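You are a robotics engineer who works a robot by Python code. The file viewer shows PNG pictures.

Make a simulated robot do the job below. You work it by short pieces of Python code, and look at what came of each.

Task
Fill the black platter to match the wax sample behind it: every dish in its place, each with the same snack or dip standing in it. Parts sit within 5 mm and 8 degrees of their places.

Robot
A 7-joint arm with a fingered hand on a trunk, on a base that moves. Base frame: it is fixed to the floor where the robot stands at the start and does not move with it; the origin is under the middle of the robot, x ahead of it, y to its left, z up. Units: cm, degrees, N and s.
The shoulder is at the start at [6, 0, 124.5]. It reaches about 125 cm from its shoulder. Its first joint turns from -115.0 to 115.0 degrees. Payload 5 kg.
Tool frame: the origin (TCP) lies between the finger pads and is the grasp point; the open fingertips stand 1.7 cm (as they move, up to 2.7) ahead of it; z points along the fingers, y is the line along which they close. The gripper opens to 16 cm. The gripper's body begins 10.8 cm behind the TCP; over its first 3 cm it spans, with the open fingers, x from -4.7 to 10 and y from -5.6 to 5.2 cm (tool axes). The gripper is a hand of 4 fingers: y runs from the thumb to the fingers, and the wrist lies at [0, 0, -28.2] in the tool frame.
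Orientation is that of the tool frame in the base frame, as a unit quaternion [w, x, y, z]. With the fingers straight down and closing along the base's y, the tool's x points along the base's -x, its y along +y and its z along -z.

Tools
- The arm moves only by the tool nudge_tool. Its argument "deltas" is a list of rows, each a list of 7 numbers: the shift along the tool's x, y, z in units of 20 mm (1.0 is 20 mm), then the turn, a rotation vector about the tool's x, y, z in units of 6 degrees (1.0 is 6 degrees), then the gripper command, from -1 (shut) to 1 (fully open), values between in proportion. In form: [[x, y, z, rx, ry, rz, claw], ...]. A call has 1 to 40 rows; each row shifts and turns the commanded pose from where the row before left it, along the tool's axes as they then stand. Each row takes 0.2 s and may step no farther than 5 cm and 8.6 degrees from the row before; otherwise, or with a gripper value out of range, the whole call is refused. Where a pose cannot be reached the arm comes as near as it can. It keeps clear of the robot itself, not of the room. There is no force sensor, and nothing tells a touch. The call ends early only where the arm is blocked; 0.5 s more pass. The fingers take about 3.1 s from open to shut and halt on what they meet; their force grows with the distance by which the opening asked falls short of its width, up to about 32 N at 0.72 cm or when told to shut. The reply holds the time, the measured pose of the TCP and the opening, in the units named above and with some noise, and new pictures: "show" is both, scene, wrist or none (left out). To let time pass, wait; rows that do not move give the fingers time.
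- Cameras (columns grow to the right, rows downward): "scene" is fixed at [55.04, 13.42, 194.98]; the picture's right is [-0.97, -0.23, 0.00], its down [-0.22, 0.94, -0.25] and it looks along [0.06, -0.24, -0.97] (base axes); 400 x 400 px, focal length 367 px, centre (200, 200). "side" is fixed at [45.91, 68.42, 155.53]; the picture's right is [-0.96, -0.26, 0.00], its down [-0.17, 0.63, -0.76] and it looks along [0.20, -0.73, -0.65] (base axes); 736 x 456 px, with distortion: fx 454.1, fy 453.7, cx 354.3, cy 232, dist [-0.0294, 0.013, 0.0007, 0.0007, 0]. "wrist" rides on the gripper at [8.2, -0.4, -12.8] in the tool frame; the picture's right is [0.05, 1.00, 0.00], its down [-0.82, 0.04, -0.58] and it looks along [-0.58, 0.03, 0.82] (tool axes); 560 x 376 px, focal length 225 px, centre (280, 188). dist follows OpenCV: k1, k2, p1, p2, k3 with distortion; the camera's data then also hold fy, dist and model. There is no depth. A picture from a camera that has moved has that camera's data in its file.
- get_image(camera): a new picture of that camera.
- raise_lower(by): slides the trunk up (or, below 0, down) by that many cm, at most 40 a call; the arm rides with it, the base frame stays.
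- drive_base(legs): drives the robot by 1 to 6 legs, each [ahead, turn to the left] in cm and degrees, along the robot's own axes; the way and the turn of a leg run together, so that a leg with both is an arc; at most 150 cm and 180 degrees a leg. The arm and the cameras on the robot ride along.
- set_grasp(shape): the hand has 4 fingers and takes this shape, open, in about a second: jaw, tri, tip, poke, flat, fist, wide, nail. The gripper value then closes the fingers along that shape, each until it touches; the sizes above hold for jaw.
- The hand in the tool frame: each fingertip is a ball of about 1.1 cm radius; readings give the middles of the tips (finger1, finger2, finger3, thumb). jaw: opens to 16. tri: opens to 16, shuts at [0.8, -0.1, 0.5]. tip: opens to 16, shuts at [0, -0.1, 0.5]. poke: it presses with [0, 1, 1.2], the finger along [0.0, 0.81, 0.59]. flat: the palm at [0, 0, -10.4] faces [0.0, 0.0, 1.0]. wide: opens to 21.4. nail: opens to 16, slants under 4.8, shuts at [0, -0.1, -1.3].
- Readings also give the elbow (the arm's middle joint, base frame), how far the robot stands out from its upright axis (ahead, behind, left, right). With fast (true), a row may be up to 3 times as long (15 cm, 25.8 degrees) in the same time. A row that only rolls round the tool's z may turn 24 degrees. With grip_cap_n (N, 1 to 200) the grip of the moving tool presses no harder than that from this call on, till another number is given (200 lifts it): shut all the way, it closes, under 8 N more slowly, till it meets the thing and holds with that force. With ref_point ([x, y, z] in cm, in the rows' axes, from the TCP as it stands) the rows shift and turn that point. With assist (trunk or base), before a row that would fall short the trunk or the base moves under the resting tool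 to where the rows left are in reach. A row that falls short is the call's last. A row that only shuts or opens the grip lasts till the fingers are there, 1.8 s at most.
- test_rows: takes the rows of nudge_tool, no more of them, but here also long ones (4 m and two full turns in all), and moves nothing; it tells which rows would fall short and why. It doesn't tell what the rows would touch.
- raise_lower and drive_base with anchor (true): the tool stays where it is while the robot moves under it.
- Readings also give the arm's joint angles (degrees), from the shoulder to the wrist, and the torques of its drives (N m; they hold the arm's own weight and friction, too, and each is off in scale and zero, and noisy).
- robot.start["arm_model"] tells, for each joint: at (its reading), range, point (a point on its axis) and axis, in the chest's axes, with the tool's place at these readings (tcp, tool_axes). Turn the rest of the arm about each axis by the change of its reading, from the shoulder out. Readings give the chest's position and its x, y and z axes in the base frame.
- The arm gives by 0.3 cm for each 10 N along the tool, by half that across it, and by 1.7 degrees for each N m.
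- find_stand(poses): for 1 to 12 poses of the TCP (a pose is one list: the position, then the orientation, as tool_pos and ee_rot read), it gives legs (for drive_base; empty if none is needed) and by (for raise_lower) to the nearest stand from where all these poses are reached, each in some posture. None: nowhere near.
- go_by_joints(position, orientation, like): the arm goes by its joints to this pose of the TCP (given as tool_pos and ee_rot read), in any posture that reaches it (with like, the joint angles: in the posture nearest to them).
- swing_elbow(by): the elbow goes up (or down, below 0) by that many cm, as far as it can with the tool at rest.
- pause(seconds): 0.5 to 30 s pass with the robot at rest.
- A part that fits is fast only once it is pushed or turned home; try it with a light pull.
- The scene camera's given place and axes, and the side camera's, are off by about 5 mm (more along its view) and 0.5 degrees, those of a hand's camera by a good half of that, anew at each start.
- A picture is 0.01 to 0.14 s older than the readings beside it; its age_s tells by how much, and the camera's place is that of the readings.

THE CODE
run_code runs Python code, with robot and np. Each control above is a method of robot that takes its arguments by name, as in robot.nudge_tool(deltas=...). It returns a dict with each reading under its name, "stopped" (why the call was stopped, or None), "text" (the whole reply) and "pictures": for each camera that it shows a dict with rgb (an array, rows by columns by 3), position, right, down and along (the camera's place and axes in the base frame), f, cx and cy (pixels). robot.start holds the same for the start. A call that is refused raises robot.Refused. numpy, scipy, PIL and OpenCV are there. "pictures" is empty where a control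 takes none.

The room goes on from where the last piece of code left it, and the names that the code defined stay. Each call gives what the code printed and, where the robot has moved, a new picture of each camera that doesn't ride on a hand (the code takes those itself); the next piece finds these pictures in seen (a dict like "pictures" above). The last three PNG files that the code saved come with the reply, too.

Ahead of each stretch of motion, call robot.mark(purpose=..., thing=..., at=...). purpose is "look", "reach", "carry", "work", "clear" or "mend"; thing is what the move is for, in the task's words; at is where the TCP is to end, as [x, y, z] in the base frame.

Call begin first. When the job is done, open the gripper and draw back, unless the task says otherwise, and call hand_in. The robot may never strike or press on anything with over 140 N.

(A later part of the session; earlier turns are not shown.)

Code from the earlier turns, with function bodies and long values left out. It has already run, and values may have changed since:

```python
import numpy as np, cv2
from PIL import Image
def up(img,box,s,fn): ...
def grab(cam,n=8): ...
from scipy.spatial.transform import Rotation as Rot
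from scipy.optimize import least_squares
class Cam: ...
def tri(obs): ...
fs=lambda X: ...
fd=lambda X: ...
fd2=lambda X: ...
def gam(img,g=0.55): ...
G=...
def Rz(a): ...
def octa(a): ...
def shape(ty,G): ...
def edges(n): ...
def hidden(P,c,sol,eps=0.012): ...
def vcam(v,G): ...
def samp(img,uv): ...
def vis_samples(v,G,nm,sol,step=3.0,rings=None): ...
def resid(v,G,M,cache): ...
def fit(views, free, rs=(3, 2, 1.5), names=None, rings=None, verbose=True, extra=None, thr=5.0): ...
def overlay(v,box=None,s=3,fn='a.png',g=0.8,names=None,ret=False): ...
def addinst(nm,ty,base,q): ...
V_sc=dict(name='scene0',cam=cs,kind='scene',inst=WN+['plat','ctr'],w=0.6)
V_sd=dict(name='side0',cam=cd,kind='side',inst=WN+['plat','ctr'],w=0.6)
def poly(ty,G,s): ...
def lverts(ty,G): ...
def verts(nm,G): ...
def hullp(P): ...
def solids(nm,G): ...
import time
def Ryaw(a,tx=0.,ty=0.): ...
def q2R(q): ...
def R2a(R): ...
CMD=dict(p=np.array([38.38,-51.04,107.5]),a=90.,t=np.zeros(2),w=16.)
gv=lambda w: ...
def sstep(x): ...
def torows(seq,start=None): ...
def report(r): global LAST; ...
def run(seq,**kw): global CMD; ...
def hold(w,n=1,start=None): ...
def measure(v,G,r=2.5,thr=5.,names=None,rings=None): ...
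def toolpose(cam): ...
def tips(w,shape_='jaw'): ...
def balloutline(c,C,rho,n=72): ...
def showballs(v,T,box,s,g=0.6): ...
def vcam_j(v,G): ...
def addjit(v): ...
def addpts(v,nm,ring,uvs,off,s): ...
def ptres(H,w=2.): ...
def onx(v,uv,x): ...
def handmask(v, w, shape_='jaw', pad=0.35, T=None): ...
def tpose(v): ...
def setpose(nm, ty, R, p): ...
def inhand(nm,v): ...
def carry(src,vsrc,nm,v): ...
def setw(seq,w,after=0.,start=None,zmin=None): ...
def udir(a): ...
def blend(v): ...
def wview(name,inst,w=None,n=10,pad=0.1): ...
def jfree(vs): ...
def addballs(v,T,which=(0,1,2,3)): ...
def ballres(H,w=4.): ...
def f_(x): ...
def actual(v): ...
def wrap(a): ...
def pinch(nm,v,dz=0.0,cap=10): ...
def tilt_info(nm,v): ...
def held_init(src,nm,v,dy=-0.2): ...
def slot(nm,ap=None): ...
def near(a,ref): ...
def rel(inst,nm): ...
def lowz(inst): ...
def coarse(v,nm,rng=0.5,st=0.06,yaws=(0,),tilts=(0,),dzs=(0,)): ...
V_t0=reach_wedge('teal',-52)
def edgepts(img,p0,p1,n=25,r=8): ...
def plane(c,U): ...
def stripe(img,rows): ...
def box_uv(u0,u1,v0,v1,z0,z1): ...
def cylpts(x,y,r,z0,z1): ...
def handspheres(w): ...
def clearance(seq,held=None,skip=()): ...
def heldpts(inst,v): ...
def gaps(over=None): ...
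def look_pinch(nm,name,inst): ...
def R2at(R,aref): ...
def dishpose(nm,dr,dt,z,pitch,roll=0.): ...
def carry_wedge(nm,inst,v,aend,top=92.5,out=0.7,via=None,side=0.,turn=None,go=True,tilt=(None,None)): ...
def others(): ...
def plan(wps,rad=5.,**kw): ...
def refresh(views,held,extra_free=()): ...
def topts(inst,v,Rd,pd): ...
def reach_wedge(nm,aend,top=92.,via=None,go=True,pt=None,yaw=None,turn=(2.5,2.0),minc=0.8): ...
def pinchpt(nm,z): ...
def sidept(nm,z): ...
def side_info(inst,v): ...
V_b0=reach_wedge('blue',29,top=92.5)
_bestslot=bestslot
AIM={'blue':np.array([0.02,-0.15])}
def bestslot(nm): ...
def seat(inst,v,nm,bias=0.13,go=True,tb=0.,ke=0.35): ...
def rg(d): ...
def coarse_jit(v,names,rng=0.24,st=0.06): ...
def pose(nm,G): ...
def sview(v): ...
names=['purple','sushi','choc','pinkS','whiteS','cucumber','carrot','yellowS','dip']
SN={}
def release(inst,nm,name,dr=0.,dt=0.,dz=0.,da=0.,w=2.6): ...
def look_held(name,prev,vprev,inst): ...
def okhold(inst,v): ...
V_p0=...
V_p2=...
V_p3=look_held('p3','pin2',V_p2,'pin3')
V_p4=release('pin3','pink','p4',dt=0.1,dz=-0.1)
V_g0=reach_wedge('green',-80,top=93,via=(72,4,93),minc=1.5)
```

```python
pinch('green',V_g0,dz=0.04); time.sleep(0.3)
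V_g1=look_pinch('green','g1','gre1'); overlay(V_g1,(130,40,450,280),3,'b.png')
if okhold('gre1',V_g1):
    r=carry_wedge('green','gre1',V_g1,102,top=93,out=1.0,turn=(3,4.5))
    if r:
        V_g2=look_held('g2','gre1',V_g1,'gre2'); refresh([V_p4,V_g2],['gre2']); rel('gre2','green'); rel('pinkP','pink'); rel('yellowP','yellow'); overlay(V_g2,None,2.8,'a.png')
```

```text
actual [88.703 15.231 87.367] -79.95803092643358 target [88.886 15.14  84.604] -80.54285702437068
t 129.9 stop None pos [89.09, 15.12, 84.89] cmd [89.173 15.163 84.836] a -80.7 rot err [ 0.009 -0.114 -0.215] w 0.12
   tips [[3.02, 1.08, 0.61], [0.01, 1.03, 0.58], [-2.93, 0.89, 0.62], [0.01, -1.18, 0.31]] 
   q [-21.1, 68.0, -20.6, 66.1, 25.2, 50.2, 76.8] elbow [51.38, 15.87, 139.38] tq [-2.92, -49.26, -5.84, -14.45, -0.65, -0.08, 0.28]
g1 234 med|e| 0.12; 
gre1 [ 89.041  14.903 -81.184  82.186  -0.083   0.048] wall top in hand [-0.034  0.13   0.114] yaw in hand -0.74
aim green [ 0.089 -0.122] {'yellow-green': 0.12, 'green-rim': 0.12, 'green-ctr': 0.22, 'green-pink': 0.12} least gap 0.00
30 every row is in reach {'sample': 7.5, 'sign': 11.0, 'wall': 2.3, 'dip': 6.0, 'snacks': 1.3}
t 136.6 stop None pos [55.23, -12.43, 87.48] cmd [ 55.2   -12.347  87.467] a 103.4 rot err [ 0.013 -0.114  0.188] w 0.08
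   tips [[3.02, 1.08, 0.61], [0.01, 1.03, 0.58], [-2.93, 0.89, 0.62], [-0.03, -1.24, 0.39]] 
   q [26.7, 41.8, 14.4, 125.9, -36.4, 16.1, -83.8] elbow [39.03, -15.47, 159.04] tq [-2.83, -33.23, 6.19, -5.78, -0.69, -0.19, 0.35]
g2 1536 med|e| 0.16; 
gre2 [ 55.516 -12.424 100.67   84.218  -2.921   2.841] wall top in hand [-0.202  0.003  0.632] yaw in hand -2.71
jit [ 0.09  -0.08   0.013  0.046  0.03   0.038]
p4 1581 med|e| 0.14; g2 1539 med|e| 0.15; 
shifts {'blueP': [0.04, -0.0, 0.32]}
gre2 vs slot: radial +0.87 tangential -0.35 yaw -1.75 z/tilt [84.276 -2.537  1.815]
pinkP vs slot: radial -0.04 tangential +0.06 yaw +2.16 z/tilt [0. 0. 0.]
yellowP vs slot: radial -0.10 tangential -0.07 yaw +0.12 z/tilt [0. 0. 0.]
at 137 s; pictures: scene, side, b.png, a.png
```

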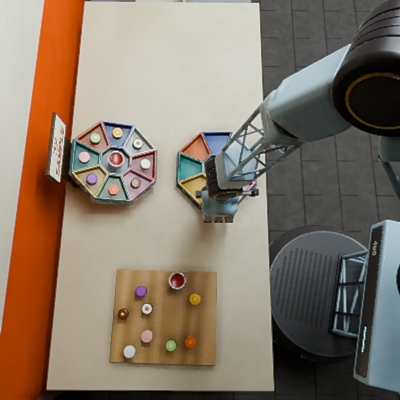

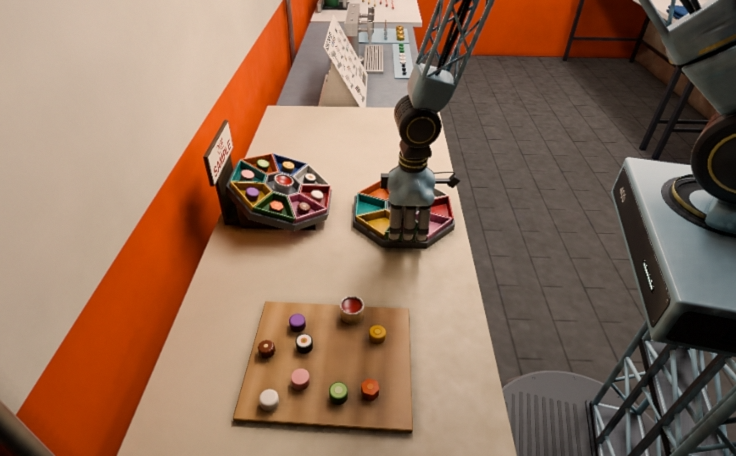

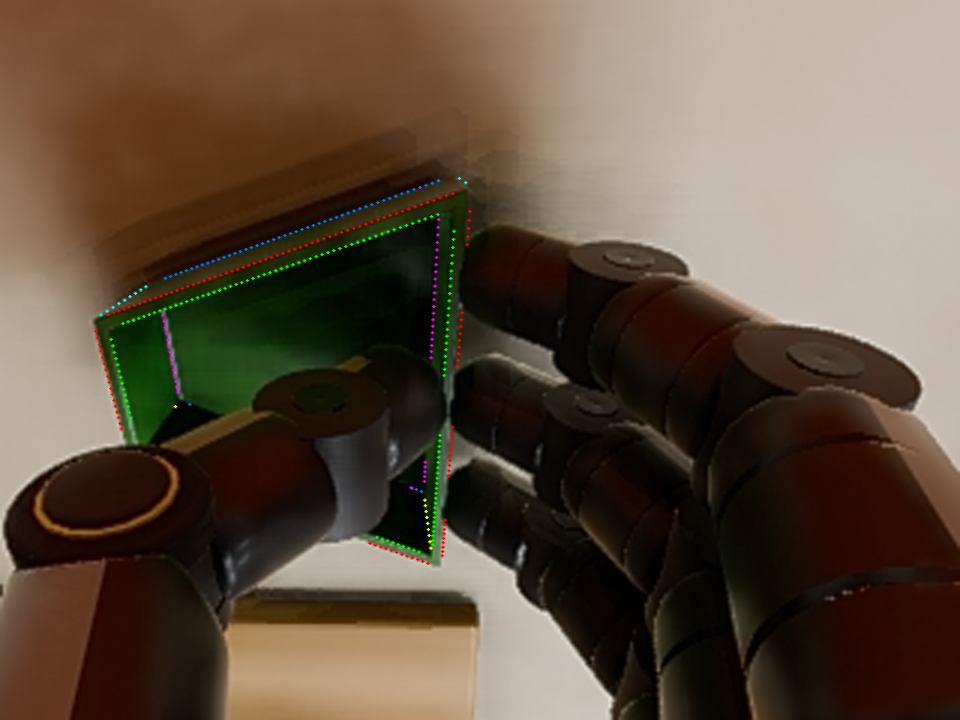

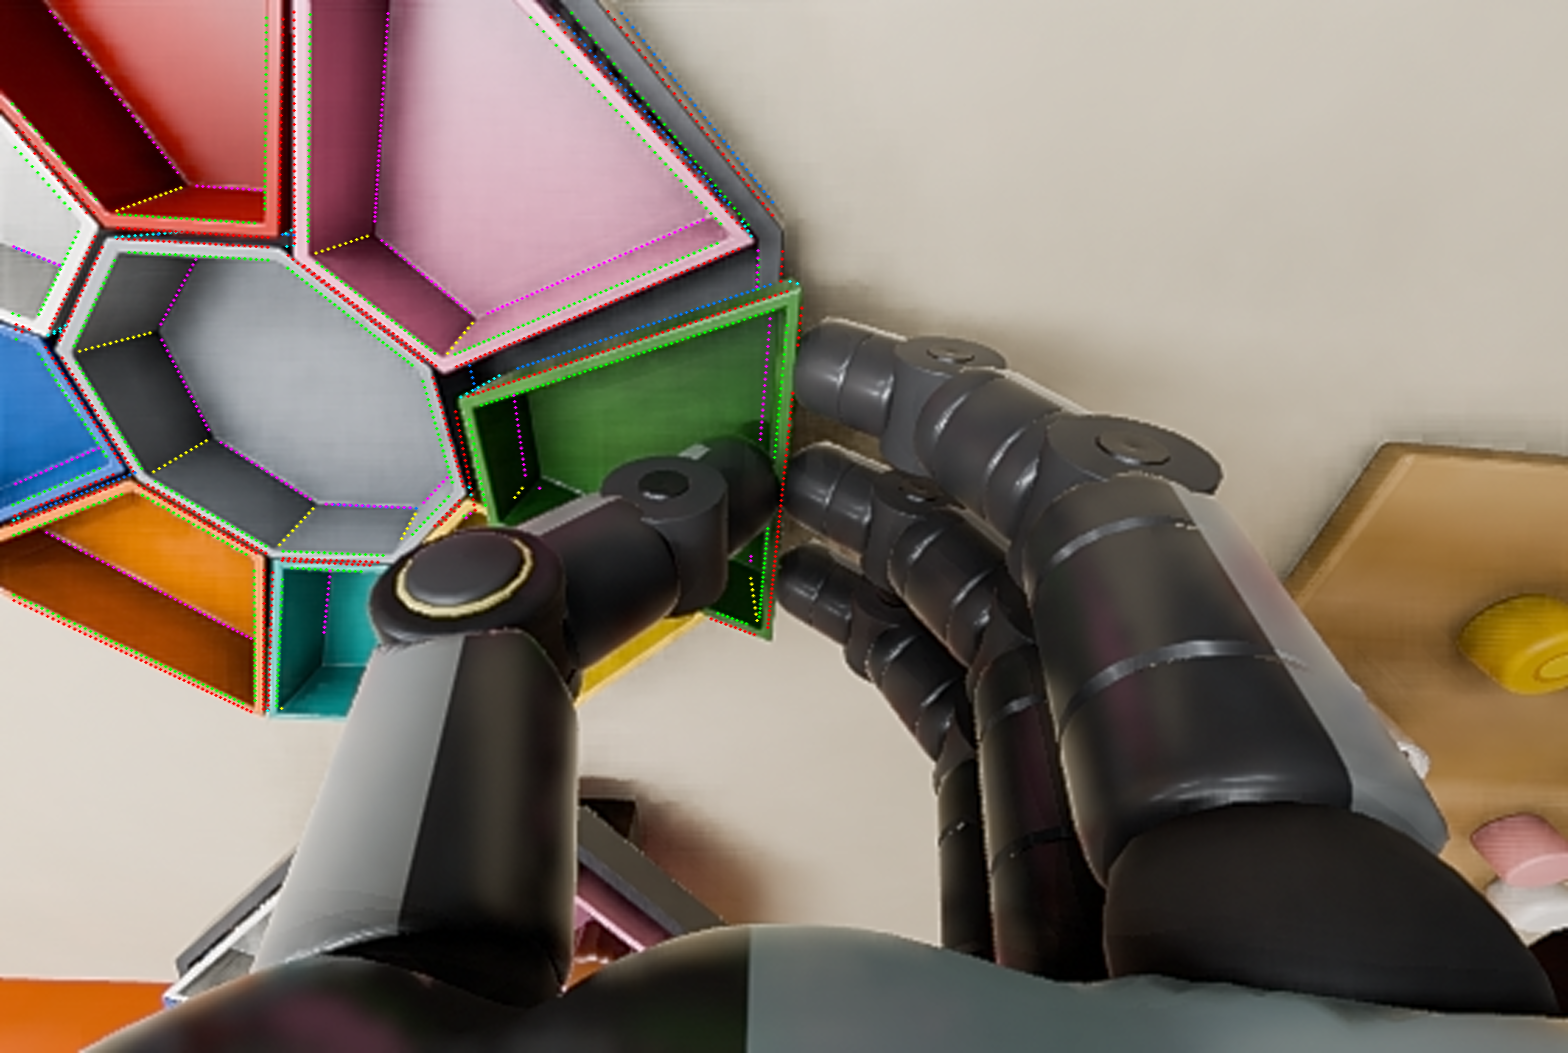

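```python
def held_search(prev,vprev,inst,v):
    best=(-1,)
    for tl in np.arange(-9,1.1,1.0):
        carry(prev,vprev,inst,v); R_,p_=pose(inst,G); piv=np.array([-0.15,0,G['dd'][1]-0.4])
        Rn=R_@Rot.from_rotvec(np.radians([0,tl,0])).as_matrix(); setpose(inst,'wedge',Rn,p_+R_@piv-Rn@piv)
        s=coarse(v,inst,rng=0.12,yaws=(-1,0,1),dzs=(-0.1,0,0.1))
        if s>best[0]: best=(s,G[inst].copy(),tl)
    G[inst]=best[1]; print('droop search',best[0],best[2])
held_search('gre1',V_g1,'gre2',V_g2)
fit([V_g2],[('gre2',range(6))],rs=(2,1.5,1.2)); tilt_info('gre2',V_g2); rel('gre2','green'); print(verts('gre2',G)[8:12,2])
overlay(V_g2,(130,70,330,250),6,'a.png',g=0.6)
```

```text
droop search 6.8711079565605315 -4.0
g2 1574 med|e| 0.15; 
gre2 [ 55.157 -12.139 102.41   84.795   0.074  -4.283] wall top in hand [-0.035  0.046  0.062] yaw in hand -0.96
gre2 vs slot: radial +1.17 tangential -0.09 yaw -0.25 z/tilt [84.795  0.074 -4.283]
[84.769 84.781 84.25  84.245]
at 137 s; pictures: a.png
```

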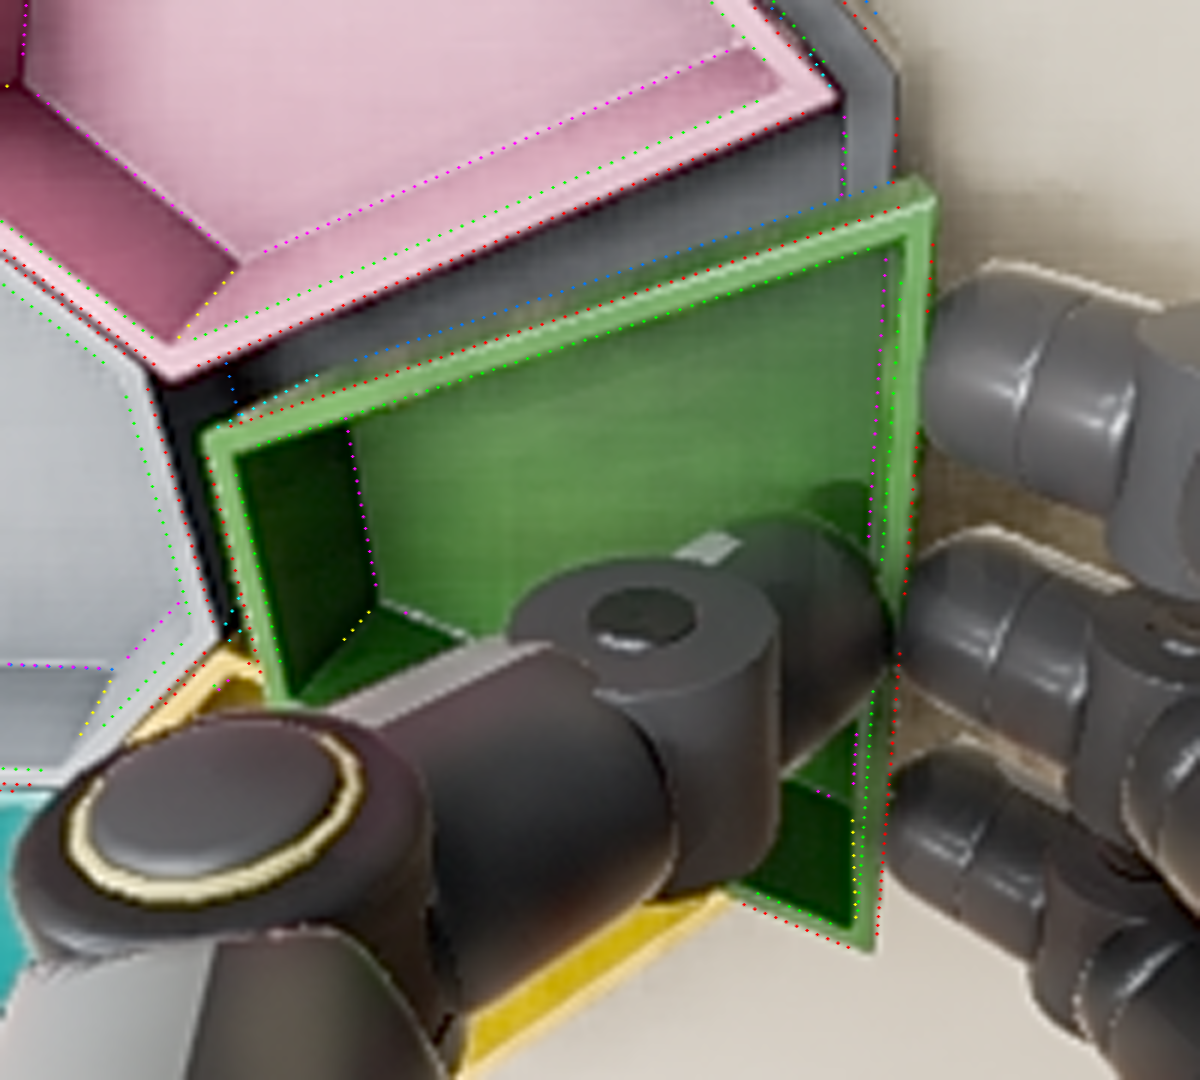

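```python
AIM['green']=np.array([0.05,-0.06])
seat('gre2',V_g2,'green',bias=0.08)
V_g3=look_held('g3','gre2',V_g2,'gre3'); refresh([V_g3],['gre3']); rel('gre3','green'); print(lowz('gre3'),rg(gaps({'green':G['gre3'][:3]}))); overlay(V_g3,None,2.5,'a.png')
```

```text
aim green [ 0.093 -0.119] {'yellow-green': 0.11, 'green-rim': 0.12, 'green-ctr': 0.23, 'green-pink': 0.11} least gap 0.00
outer gap 0.25 pitch -1.7 tcp [ 55.354 -13.286  85.709] move [ 0.168 -0.922 -1.724] 103.64769371689268 [2.555 0.044] e [-0.023 -0.027 -0.114]
t 138.3 stop None pos [55.36, -13.19, 85.66] cmd [ 55.369 -13.269  85.743] a 103.6 rot err [-0.025  0.027 -0.02 ] w 0.07
   tips [[3.02, 1.08, 0.61], [0.01, 1.03, 0.58], [-2.93, 0.89, 0.62], [-0.03, -1.24, 0.39]] 
   q [20.9, 43.2, 8.3, 125.7, -39.0, 12.9, -80.3] elbow [41.06, -12.87, 157.9] tq [-2.71, -34.19, 4.42, -6.89, -0.62, -0.02, 0.34]
g3 1570 med|e| 0.16; 
gre3 [ 55.367 -13.1   102.955  83.069   0.27   -1.275] wall top in hand [-0.021  0.053  0.039] yaw in hand -0.82
jit [ 0.029 -0.002  0.044 -0.007  0.003 -0.009]
g3 1567 med|e| 0.15; 
shifts {'ctrP': [-0.0, -0.02, 0.13], 'yellowP': [-0.01, -0.04, -0.08], 'tealP': [0.02, -0.03, 0.0], 'whiteP': [0.02, -0.04, 0.18], 'blueP': [0.01, -0.03, 0.11], 'redP': [-0.02, -0.03, 0.09]}
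gre3 vs slot: radial +0.18 tangential -0.07 yaw +0.31 z/tilt [83.07   0.269 -1.245]
82.9030971464746 {'yellow-rim': 0.34, 'yellow-ctr': 0.04, 'yellow-green': 0.16, 'teal-rim': 0.26, 'teal-ctr': 0.1, 'teal-yellow': 0.07, 'orange-rim': 0.12, 'orange-ctr': 0.2, 'orange-teal': 0.12, 'white-rim': 0.05, 'white-ctr': 0.16, 'white-blue': 0.13, 'blue-rim': -0.03, 'blue-ctr': 0.19, 'blue-orange': 0.13, 'red-rim': 0.05, 'red-ctr': 0.22, 'red-white': 0.03, 'pink-rim': 0.05, 'pink-ctr': 0.06, 'pink-red': 0.08, 'green-rim': 0.01, 'green-ctr': 0.34, 'green-pink': 0.14}
at 138 s; pictures: scene, side, a.png
```

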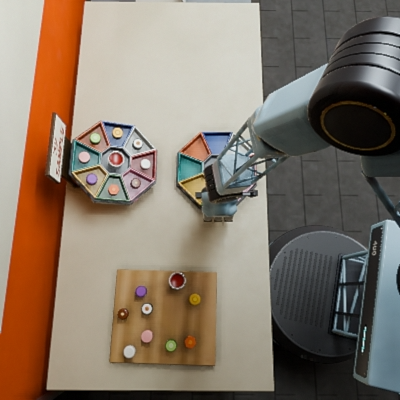

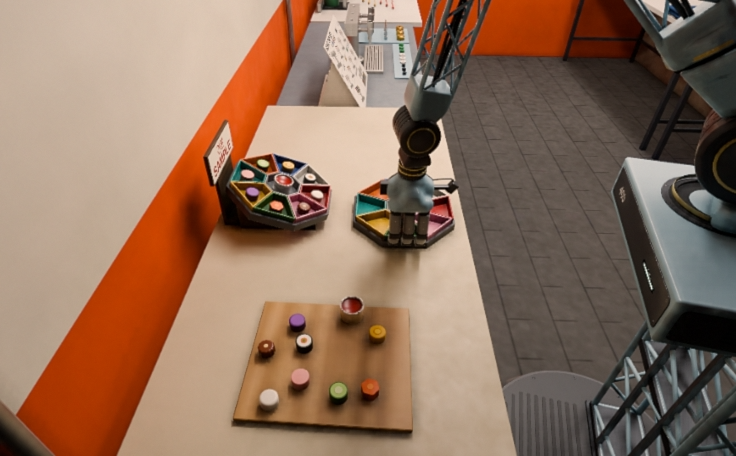

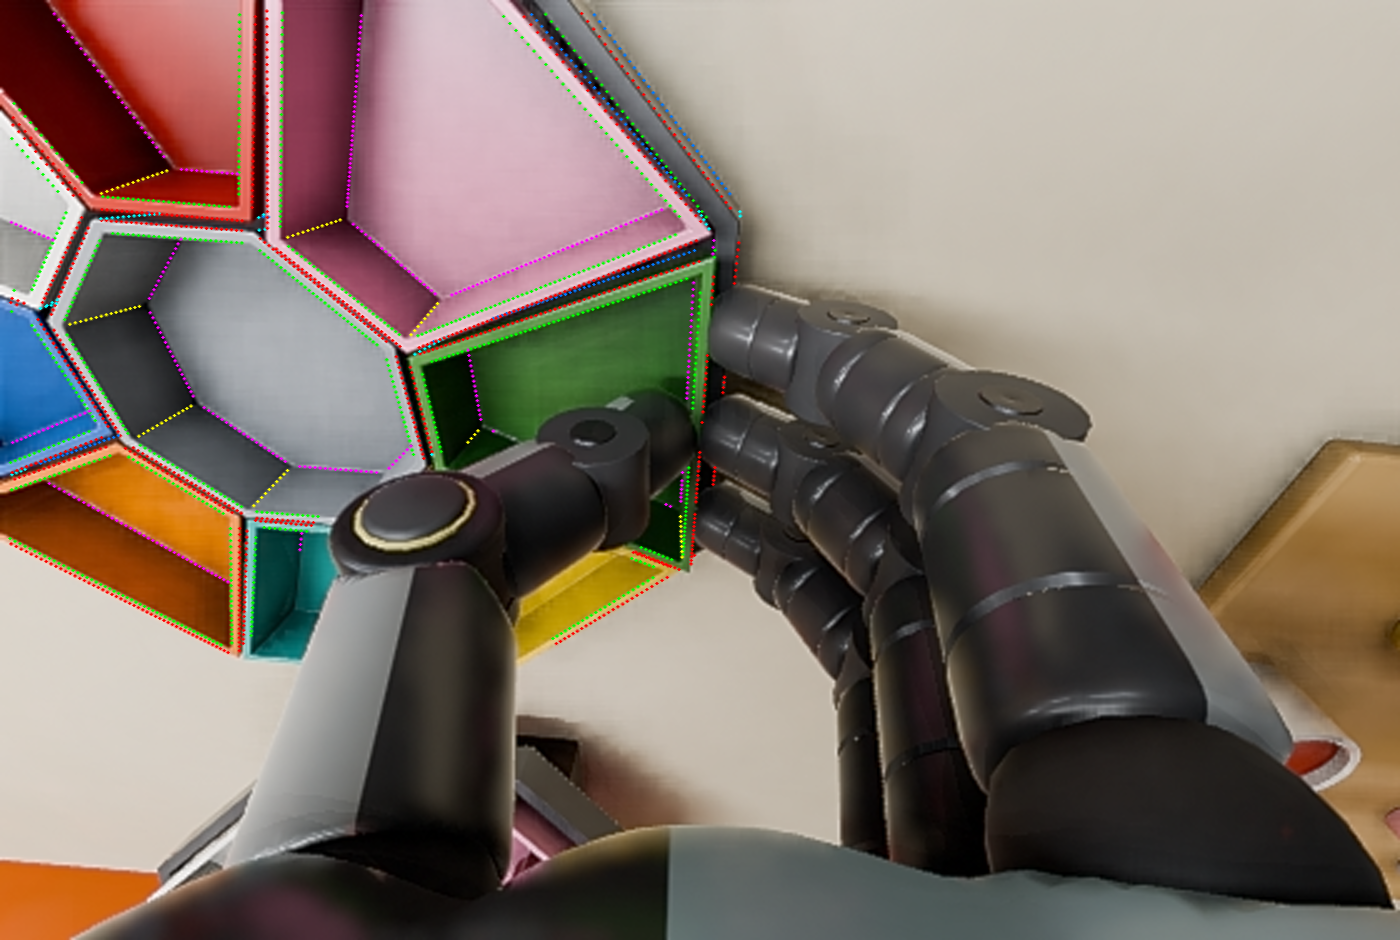

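```python
V_g4=release('gre3','green','g4')
overlay(V_g4,None,2.5,'a.png')
```

```text
t 139.7 stop None pos [55.49, -13.24, 85.69] cmd [ 55.369 -13.269  85.743] a 103.6 rot err [ 0.102 -0.073 -0.018] w 2.51
   tips [[3.01, 2.38, 0.63], [-0.04, 2.31, 0.62], [-2.93, 2.31, 0.59], [-0.07, -2.48, 0.42]] 
   q [20.9, 43.1, 8.2, 125.7, -39.0, 12.9, -80.3] elbow [41.01, -12.76, 158.08] tq [-3.11, -34.3, 4.58, -5.0, -0.59, -0.07, 0.3]
g4 1623 med|e| 0.15; 
g4 1625 med|e| 0.15; 
shifts {'ctrP': [0.01, 0.02, -0.02], 'yellowP': [0.0, 0.02, -0.04], 'whiteP': [0.0, 0.02, 0.0], 'blueP': [0.01, 0.02, 0.0]}
yellowP vs slot: radial -0.12 tangential -0.07 yaw -0.00 z/tilt [0. 0. 0.]
tealP vs slot: radial -0.07 tangential -0.09 yaw -0.27 z/tilt [0. 0. 0.]
orangeP vs slot: radial +0.04 tangential -0.08 yaw +0.61 z/tilt [0. 0. 0.]
whiteP vs slot: radial +0.09 tangential -0.20 yaw -0.54 z/tilt [0. 0. 0.]
blueP vs slot: radial +0.08 tangential -0.03 yaw +1.71 z/tilt [0. 0. 0.]
redP vs slot: radial +0.11 tangential +0.02 yaw +0.57 z/tilt [0. 0. 0.]
pinkP vs slot: radial -0.03 tangential +0.06 yaw +2.17 z/tilt [0. 0. 0.]
greenP vs slot: radial +0.15 tangential -0.12 yaw +0.68 z/tilt [0. 0. 0.]
free fit z/tilt [82.958  0.357 -0.391] floor 82.89290740767206
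{'yellow-rim': 0.33, 'yellow-ctr': 0.04, 'yellow-green': 0.06, 'teal-rim': 0.25, 'teal-ctr': 0.09, 'teal-yellow': 0.07, 'orange-rim': 0.12, 'orange-ctr': 0.21, 'orange-teal': 0.11, 'white-rim': 0.07, 'white-ctr': 0.17, 'white-blue': 0.13, 'blue-rim': -0.02, 'blue-ctr': 0.19, 'blue-orange': 0.13, 'red-rim': 0.05, 'red-ctr': 0.22, 'red-white': -0.0, 'pink-rim': 0.05, 'pink-ctr': 0.05, 'pink-red': 0.11, 'green-rim': -0.0, 'green-ctr': 0.31, 'green-pink': 0.21} ctr [-0.034 -0.015 90.71 ]
at 140 s; pictures: scene, side, a.png
```

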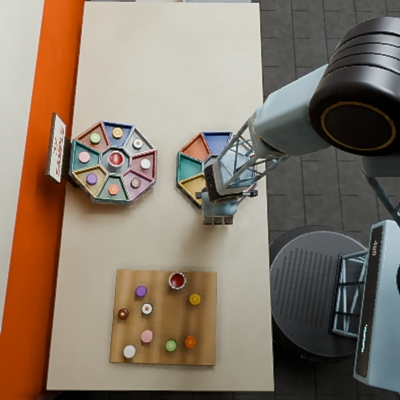

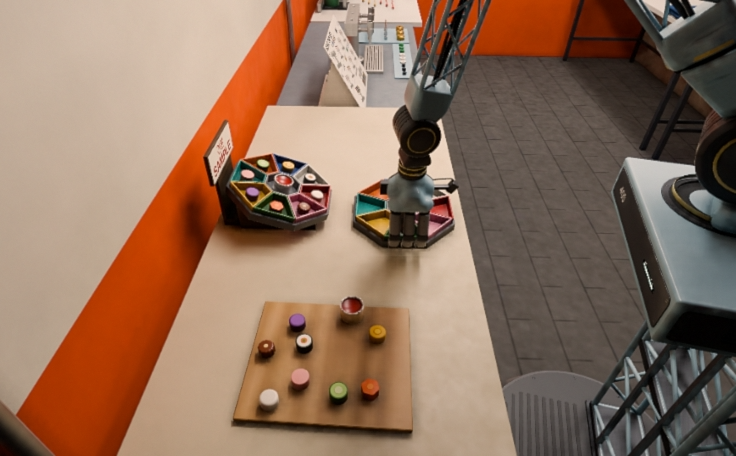

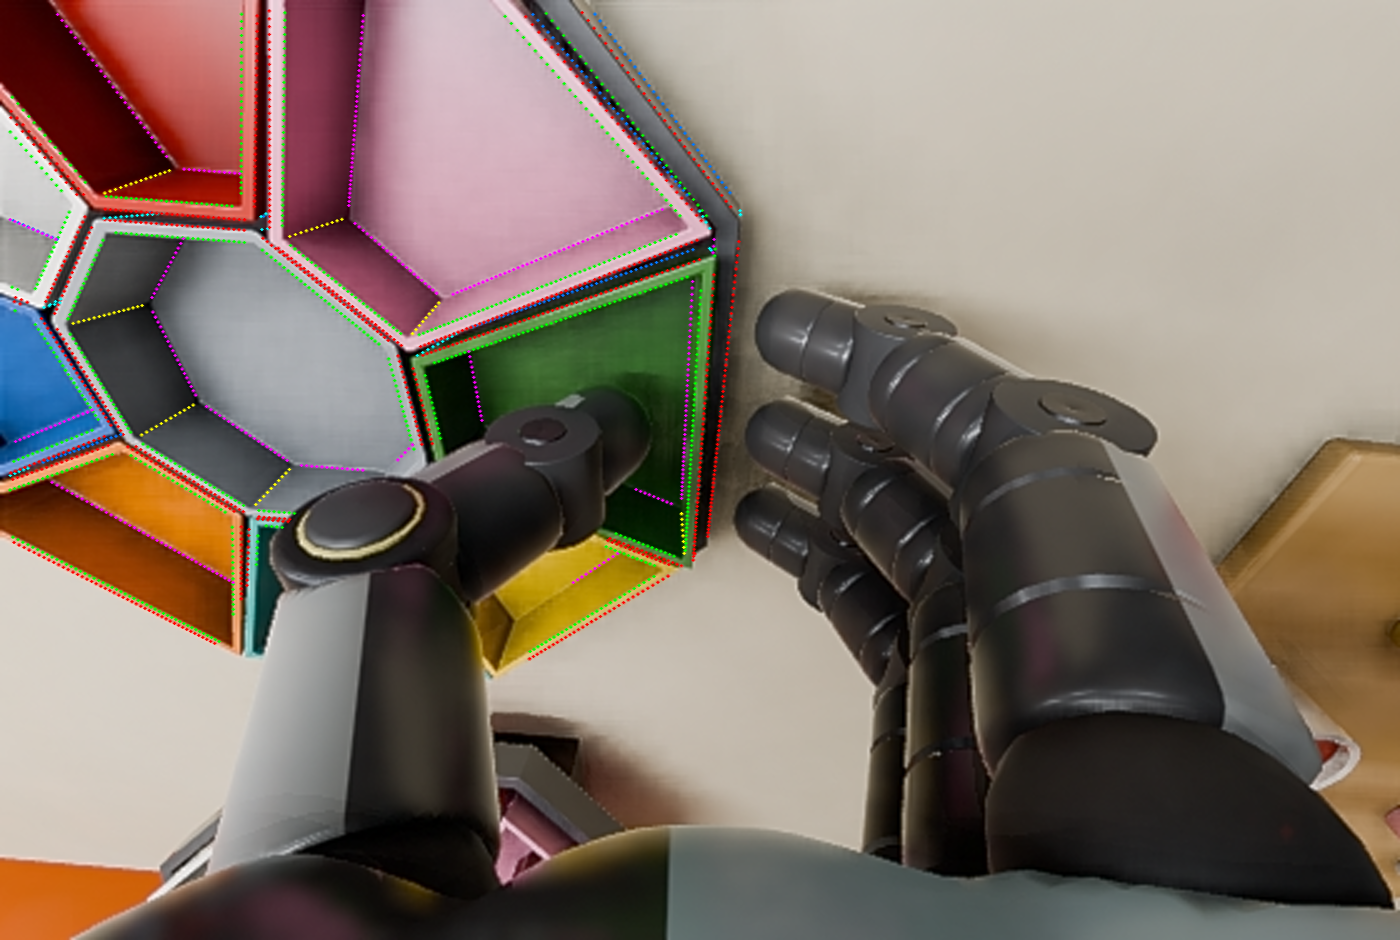

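```python
def crop_at(v,P,half=32,s=6,g=0.65):
    c=vcam(v,G); u=c.proj(P); H,W=c.img.shape[:2]; x0=int(np.clip(u[0]-half,0,W-2*half)); y0=int(np.clip(u[1]-half,0,H-2*half))
    return cv2.resize(gam(c.img,g)[y0:y0+2*half,x0:x0+2*half],None,fx=s,fy=s,interpolation=cv2.INTER_CUBIC).copy(),(x0,y0)
L=[(V_g0,'purple'),(V_t0,'sushi'),(V_t0,'choc'),(V_b0,'pinkS'),(V_g0,'whiteS'),(V_b0,'cucumber'),(V_p0,'carrot'),(V_p0,'yellowS'),(V_p0,'dip'),(V_sd,'carrot'),(V_sd,'whiteS'),(V_sd,'dip')]
ims=[crop_at(v,SN[n]-[0,0,1],*((16,12) if v is V_sd else (32,6)))[0] for v,n in L]
Image.fromarray(np.vstack([np.hstack(ims[i:i+4]) for i in(0,4,8)])).save('a.png')
```

```text
at 140 s; pictures: a.png
```

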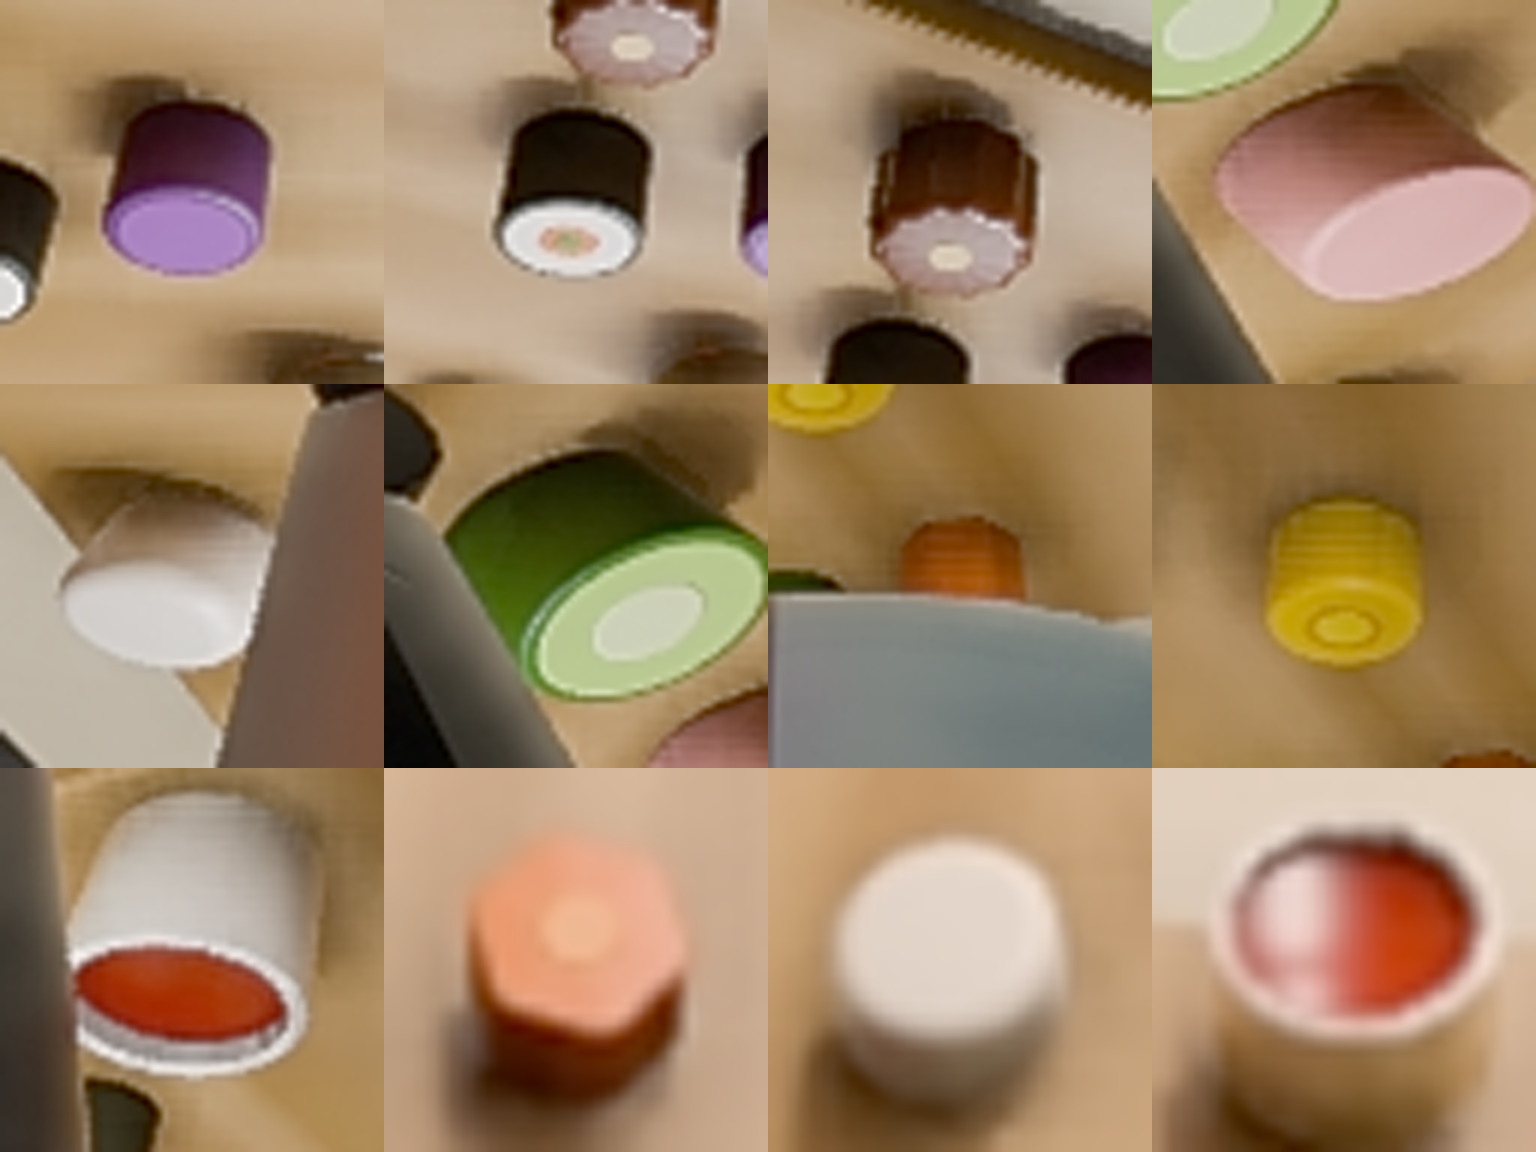

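```python
# snack: q=[x,y,zbottom,r,h,tiltx,tilty], chamfer ch
def cyl3(q,an,zf,dr):
    R=Rot.from_rotvec(np.radians([q[5],q[6],0])).as_matrix(); z=np.where(zf[:,0]>0.5,q[4],0)*0+zf[:,0]*q[4]+zf[:,1]
    return np.c_[(q[3]+dr)*np.cos(an),(q[3]+dr)*np.sin(an),z]@R.T+q[:3]
def cyl_samples(c,q,ch=0.12,topring=True):
    an=np.linspace(0,2*np.pi,60,endpoint=False); A=[];Z=[];Dr=[];Tn=[]
    R=Rot.from_rotvec(np.radians([q[5],q[6],0])).as_matrix(); l=R.T@(c.p-q[:3]); b=np.arctan2(l[1],l[0]); d=np.hypot(l[0],l[1])
    al=np.arccos(min(q[3]/d,1)); front=np.abs((an-b+np.pi)%(2*np.pi)-np.pi)<al; k=0.3*ch
    for a_,f in zip(an,front):
        if f: A.append(a_); Z.append((0,k)); Dr.append(-k); Tn.append(0)
        if not f or topring: A.append(a_); Z.append((1,-k)); Dr.append(-k); Tn.append(0 if not f else 2)
    if d>q[3]*1.2:
        for s in(-1,1):
            for u in np.linspace(0.15,0.85,7): A.append(b+s*al); Z.append((u,0)); Dr.append(0); Tn.append(1)
    A,Z,Dr,Tn=map(np.array,(A,Z,Dr,Tn)); P=cyl3(q,A,Z,Dr)
    P2=np.where((Tn==1)[:,None],cyl3(q,A,Z+[0.01,0],Dr),cyl3(q,A+0.01,Z,Dr)); uv=c.proj(P); t=c.proj(P2)-uv; t/=np.linalg.norm(t,axis=1,keepdims=True)+1e-12
    return A,Z,Dr,Tn,P,uv,np.c_[-t[:,1],t[:,0]]
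def cyl_vis(v,c,P,uv,sol=None):
    H,W=c.img.shape[:2]; ok=(uv[:,0]>4)&(uv[:,0]<W-4)&(uv[:,1]>4)&(uv[:,1]<H-4)
    if v.get('mask') is not None: ok&=~v['mask'][np.clip(uv[:,1].astype(int),0,H-1),np.clip(uv[:,0].astype(int),0,W-1)]
    if sol: ok[ok]&=~hidden(P[ok],c.p,sol)
    return ok
def cyl_fit(q,views,free,sig,rs=(3,2,1.5),ch=0.12,sol=None,topring=True):
    q=np.array(q,float); q0=q.copy()
    for r in rs:
        M=[]
        for v in views:
            c=vcam(v,G); A,Z,Dr,Tn,P,uv,n=cyl_samples(c,q,ch,topring); ok=cyl_vis(v,c,P,uv,sol)
            if ok.sum()<5: continue
            o=np.arange(-r-1,r+1.01,0.25); pr=samp(c.img,uv[ok][:,None]+n[ok][:,None]*o[None,:,None])
            g=np.linalg.norm(pr[:,4:]-pr[:,:-4],axis=2)/np.sqrt(3); oo=o[2:-2]; pk=(g[:,1:-1]>=g[:,:-2])&(g[:,1:-1]>g[:,2:])
            sc=np.where(pk,g[:,1:-1]*np.exp(-0.5*(oo[1:-1]/(0.7*r))**2),0); j=sc.argmax(1)+1; g0=g[np.arange(len(j)),j]
            w=np.clip(g0/20,0,1)*(sc.max(1)>0)*(g0>4)*v.get('w',1)*np.where(Tn[ok]==2,0.4,1)
            M.append((c,A[ok],Z[ok],Dr[ok],uv[ok]+n[ok]*oo[j][:,None],n[ok],w))
        def f(x):
            qq=q.copy(); qq[free]=x; e=np.concatenate([((c.proj(cyl3(qq,A,Z,Dr))-U)*n).sum(1)*w for c,A,Z,Dr,U,n,w in M]); k=max(0.4,0.25*r)
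            return np.r_[np.sign(e)*k*np.sqrt(np.log1p((e/k)**2)),(x-q0[free])/np.array(sig)*0.4]
        q[free]=least_squares(f,q[free]).x
    return q
def cyl_show(v,q,half=32,s=6,ch=0.12,sol=None,g=0.65):
    im,(x0,y0)=crop_at(v,q[:3]+[0,0,q[4]/2],half,s,g); c=vcam(v,G); A,Z,Dr,Tn,P,uv,n=cyl_samples(c,q,ch); ok=cyl_vis(v,c,P,uv,sol)
    for u in uv[ok]: cv2.circle(im,(int(((u[0]-x0)*s-0.5)*16),int(((u[1]-y0)*s-0.5)*16)),20,(0,255,255),-1,cv2.LINE_AA,4)
    return im
ZB=83.06; Q={}
VW={'purple':[V_g0,V_t0],'sushi':[V_t0,V_g0],'choc':[V_t0],'pinkS':[V_b0],'whiteS':[V_g0],'cucumber':[V_b0],'carrot':[],'yellowS':[V_p0],'dip':[V_p0]}
CH={n:0.12 for n in names}; CH['whiteS']=0.4; CH['yellowS']=0.25; CH['purple']=0.18
for n in names:
    q=[SN[n][0],SN[n][1],ZB,2.25 if n=='dip' else 1.55,SN[n][2]-ZB,0,0]
    Q[n]=cyl_fit(q,[V_sc,V_sd]+VW[n],[0,1,2,3,4],[0.3,0.3,0.1,0.3,0.3],ch=CH[n]); print(n,Q[n][:5],'top',Q[n][2]+Q[n][4])
ims=[cyl_show(v,Q[n],*((16,12) if v is V_sd else (32,6)),ch=CH[n]) for v,n in L]
Image.fromarray(np.vstack([np.hstack(ims[i:i+4]) for i in(0,4,8)])).save('a.png')
for n in names:
    print(n,[(m,round(float(np.linalg.norm(Q[m][:2]-Q[n][:2])),1),int(np.degrees(np.arctan2(*(Q[m][:2]-Q[n][:2])[::-1])))) for m in names if m!=n and np.linalg.norm(Q[m][:2]-Q[n][:2])<9])
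```

```text
purple [71.29  16.7   83.228  1.58   2.082] top 85.30948571893278
sushi [68.308 20.973 83.118  1.457  2.222] top 85.34021610991121
choc [74.696 23.964 83.416  1.545  1.743] top 85.15916465577972
pinkS [66.431 28.244 83.249  1.565  2.083] top 85.3323278340666
whiteS [70.203 33.286 82.956  1.606  2.27 ] top 85.22679248715633
cucumber [59.188 29.102 83.107  1.403  2.295] top 85.40236569020476
carrot [54.126 27.042 83.072  1.495  2.227] top 85.29924714826923
yellowS [55.559 15.35  83.334  1.616  1.93 ] top 85.26411804503878
dip [61.689 11.607 83.26   2.211  3.427] top 86.68726939851341
purple [('sushi', 5.2, 124), ('choc', 8.0, 64)]
sushi [('purple', 5.2, -55), ('choc', 7.1, 25), ('pinkS', 7.5, 104)]
choc [('purple', 8.0, -115), ('sushi', 7.1, -154)]
pinkS [('sushi', 7.5, -75), ('whiteS', 6.3, 53), ('cucumber', 7.3, 173)]
whiteS [('pinkS', 6.3, -126)]
cucumber [('pinkS', 7.3, -6), ('carrot', 5.5, -157)]
carrot [('cucumber', 5.5, 22)]
yellowS [('dip', 7.2, -31)]
dip [('yellowS', 7.2, 148)]
at 140 s; pictures: a.png
```

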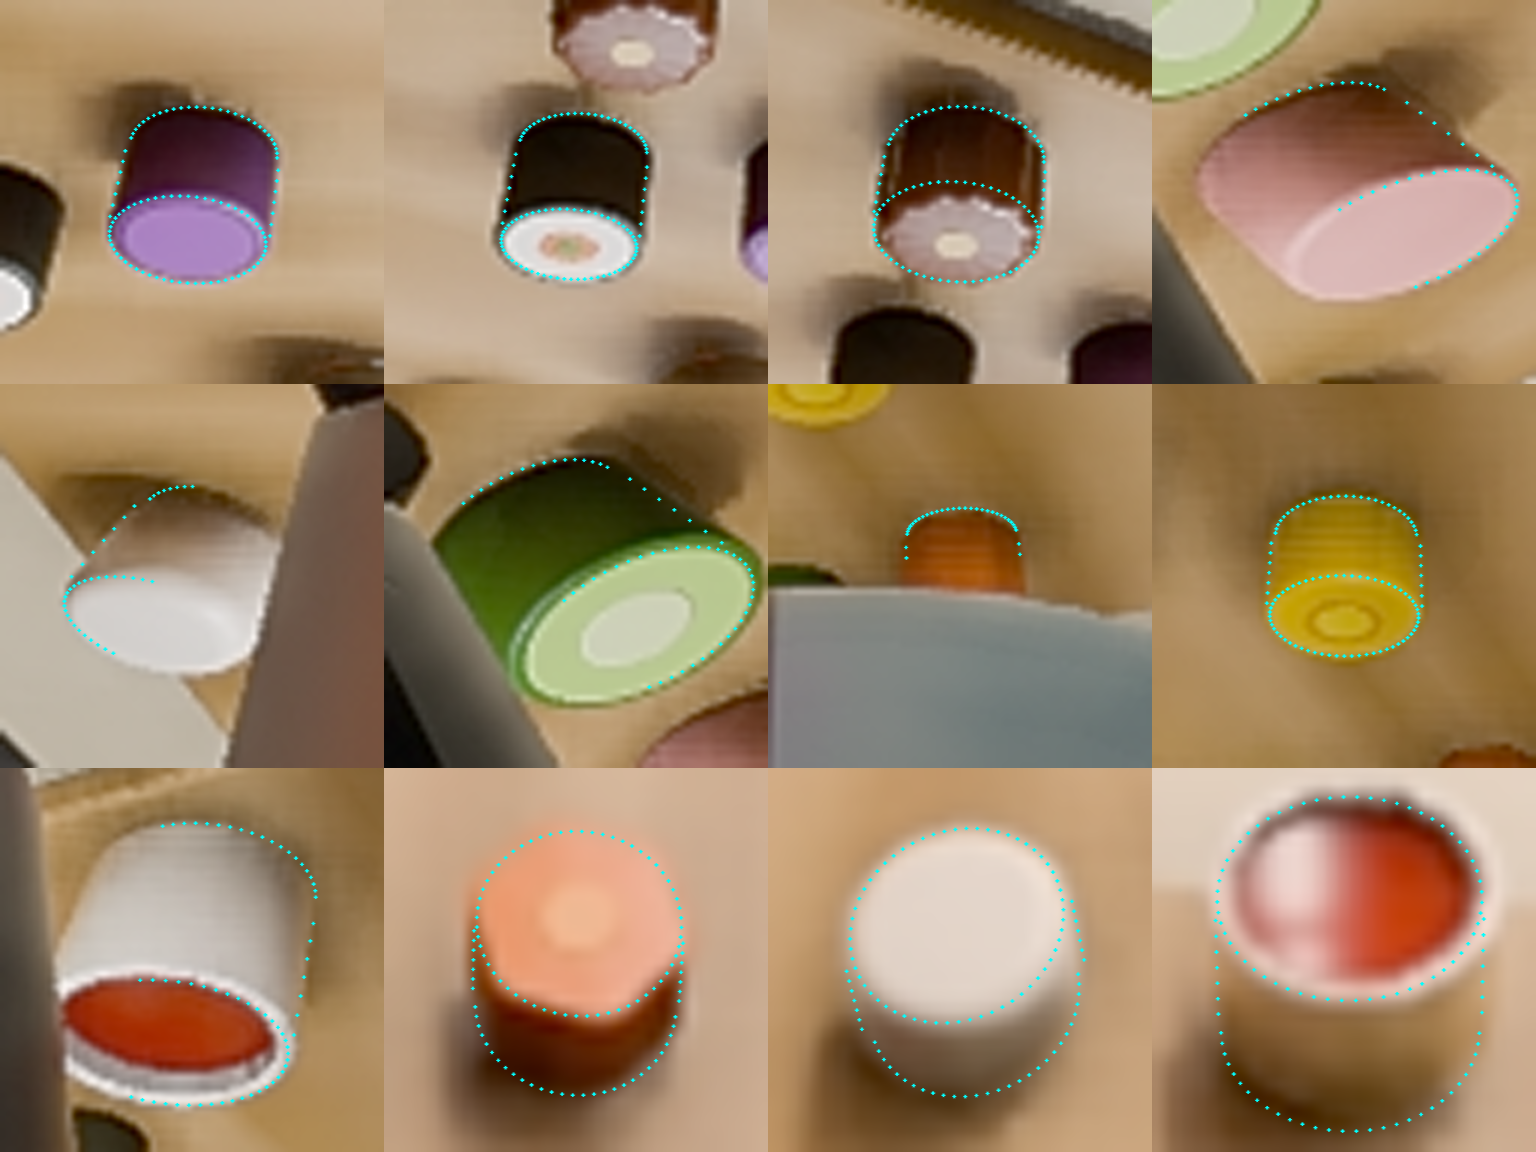

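```python
for n in names: Q[n][4]=Q[n][2]+Q[n][4]-83.22; Q[n][2]=83.22
Q['cucumber'][3:5]=[1.55,2.12]; Q['sushi'][3]=1.55
c=CMD['p']; p=np.r_[Q['cucumber'][:2],91.5]
seq=plan([[c[0],c[1],91.5],p],a=104.7,t=(0,0),rad=[(3.6,8)],turn=(2.5,0),vmax=4.6,acc=1.2)
print(len(seq),robot.test_rows(deltas=torows(seq))['text'].split('\n')[0],clearance(seq))
robot.mark(purpose='reach',thing='green cucumber snack',at=[float(p[0]),float(p[1]),85.3])
run(seq)
r=robot.set_grasp(shape='tip'); CMD['w']=16.; report(r); print(r['text'])
time.sleep(0.5)
V_s0=wview('s0',[])
up(gam(V_s0['cam'].img,0.7),(0,0,560,376),2.8,'a.png')
SD=grab('side',4); up(gam(SD['f32'],0.7),(230,230,450,456),5,'b.png')
```

```text
14 every row is in reach {'sample': 16.2, 'sign': 28.2, 'wall': 31.9, 'dip': 2.9, 'snacks': 4.4}
t 142.8 stop None pos [59.12, 28.92, 91.43] cmd [59.188 29.102 91.5  ] a 104.7 rot err [ 0.41   0.399 -0.118] w 2.55
   tips [[3.01, 2.38, 0.63], [0.02, 2.32, 0.64], [-2.93, 2.31, 0.59], [-0.06, -2.64, 0.35]] 
   q [-14.3, 43.1, 18.0, 112.1, -26.1, 29.2, -53.8] elbow [41.6, 10.65, 157.88] tq [-2.26, -36.54, 7.22, -8.55, -0.73, -0.09, 0.26]
t 143.7 stop None pos [59.11, 28.89, 91.45] cmd [59.188 29.102 91.5  ] a 104.7 rot err [ 0.084  0.242 -0.118] w 15.94
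   tips [[2.98, 11.58, -0.64], [-0.07, 8.83, 0.79], [-2.98, 11.58, -0.77], [0.08, -9.07, 0.55]] 
   q [-14.2, 43.0, 18.0, 112.2, -26.2, 29.0, -53.9] elbow [41.27, 10.64, 158.01] tq [-3.34, -36.8, 6.93, -9.17, -0.81, -0.1, 0.29]
time_s: 143.7
tool_pos: [59.11, 28.89, 91.45]
ee_rot: [-0.002, -0.129, 0.992, -0.001]
gripper_width: 15.94
shape: tip
fingertips: [[2.98, 11.58, -0.64], [-0.07, 8.83, 0.79], [-2.98, 11.58, -0.77], [0.08, -9.07, 0.55]]
joint angles: [-14.2, 43.0, 18.0, 112.2, -26.2, 29.0, -53.9]
joint torques: [-3.34, -36.8, 6.93, -9.17, -0.81, -0.1, 0.29]
elbow: [41.27, 10.64, 158.01]
trunk travel left (down, up): [-60.0, 39.0]
robot x, y, heading: [-0.02, -0.57, 0.4]
stands out: [65.9, 31.0, 42.5, 35.0]
chest position: [-0.05, 0.02, 124.49]
chest axes: [[1.0, 0.0, -0.0001], [0.0, 1.0, -0.0002], [0.0001, 0.0002, 1.0]]
at 144 s; pictures: scene, side, a.png, b.png
```

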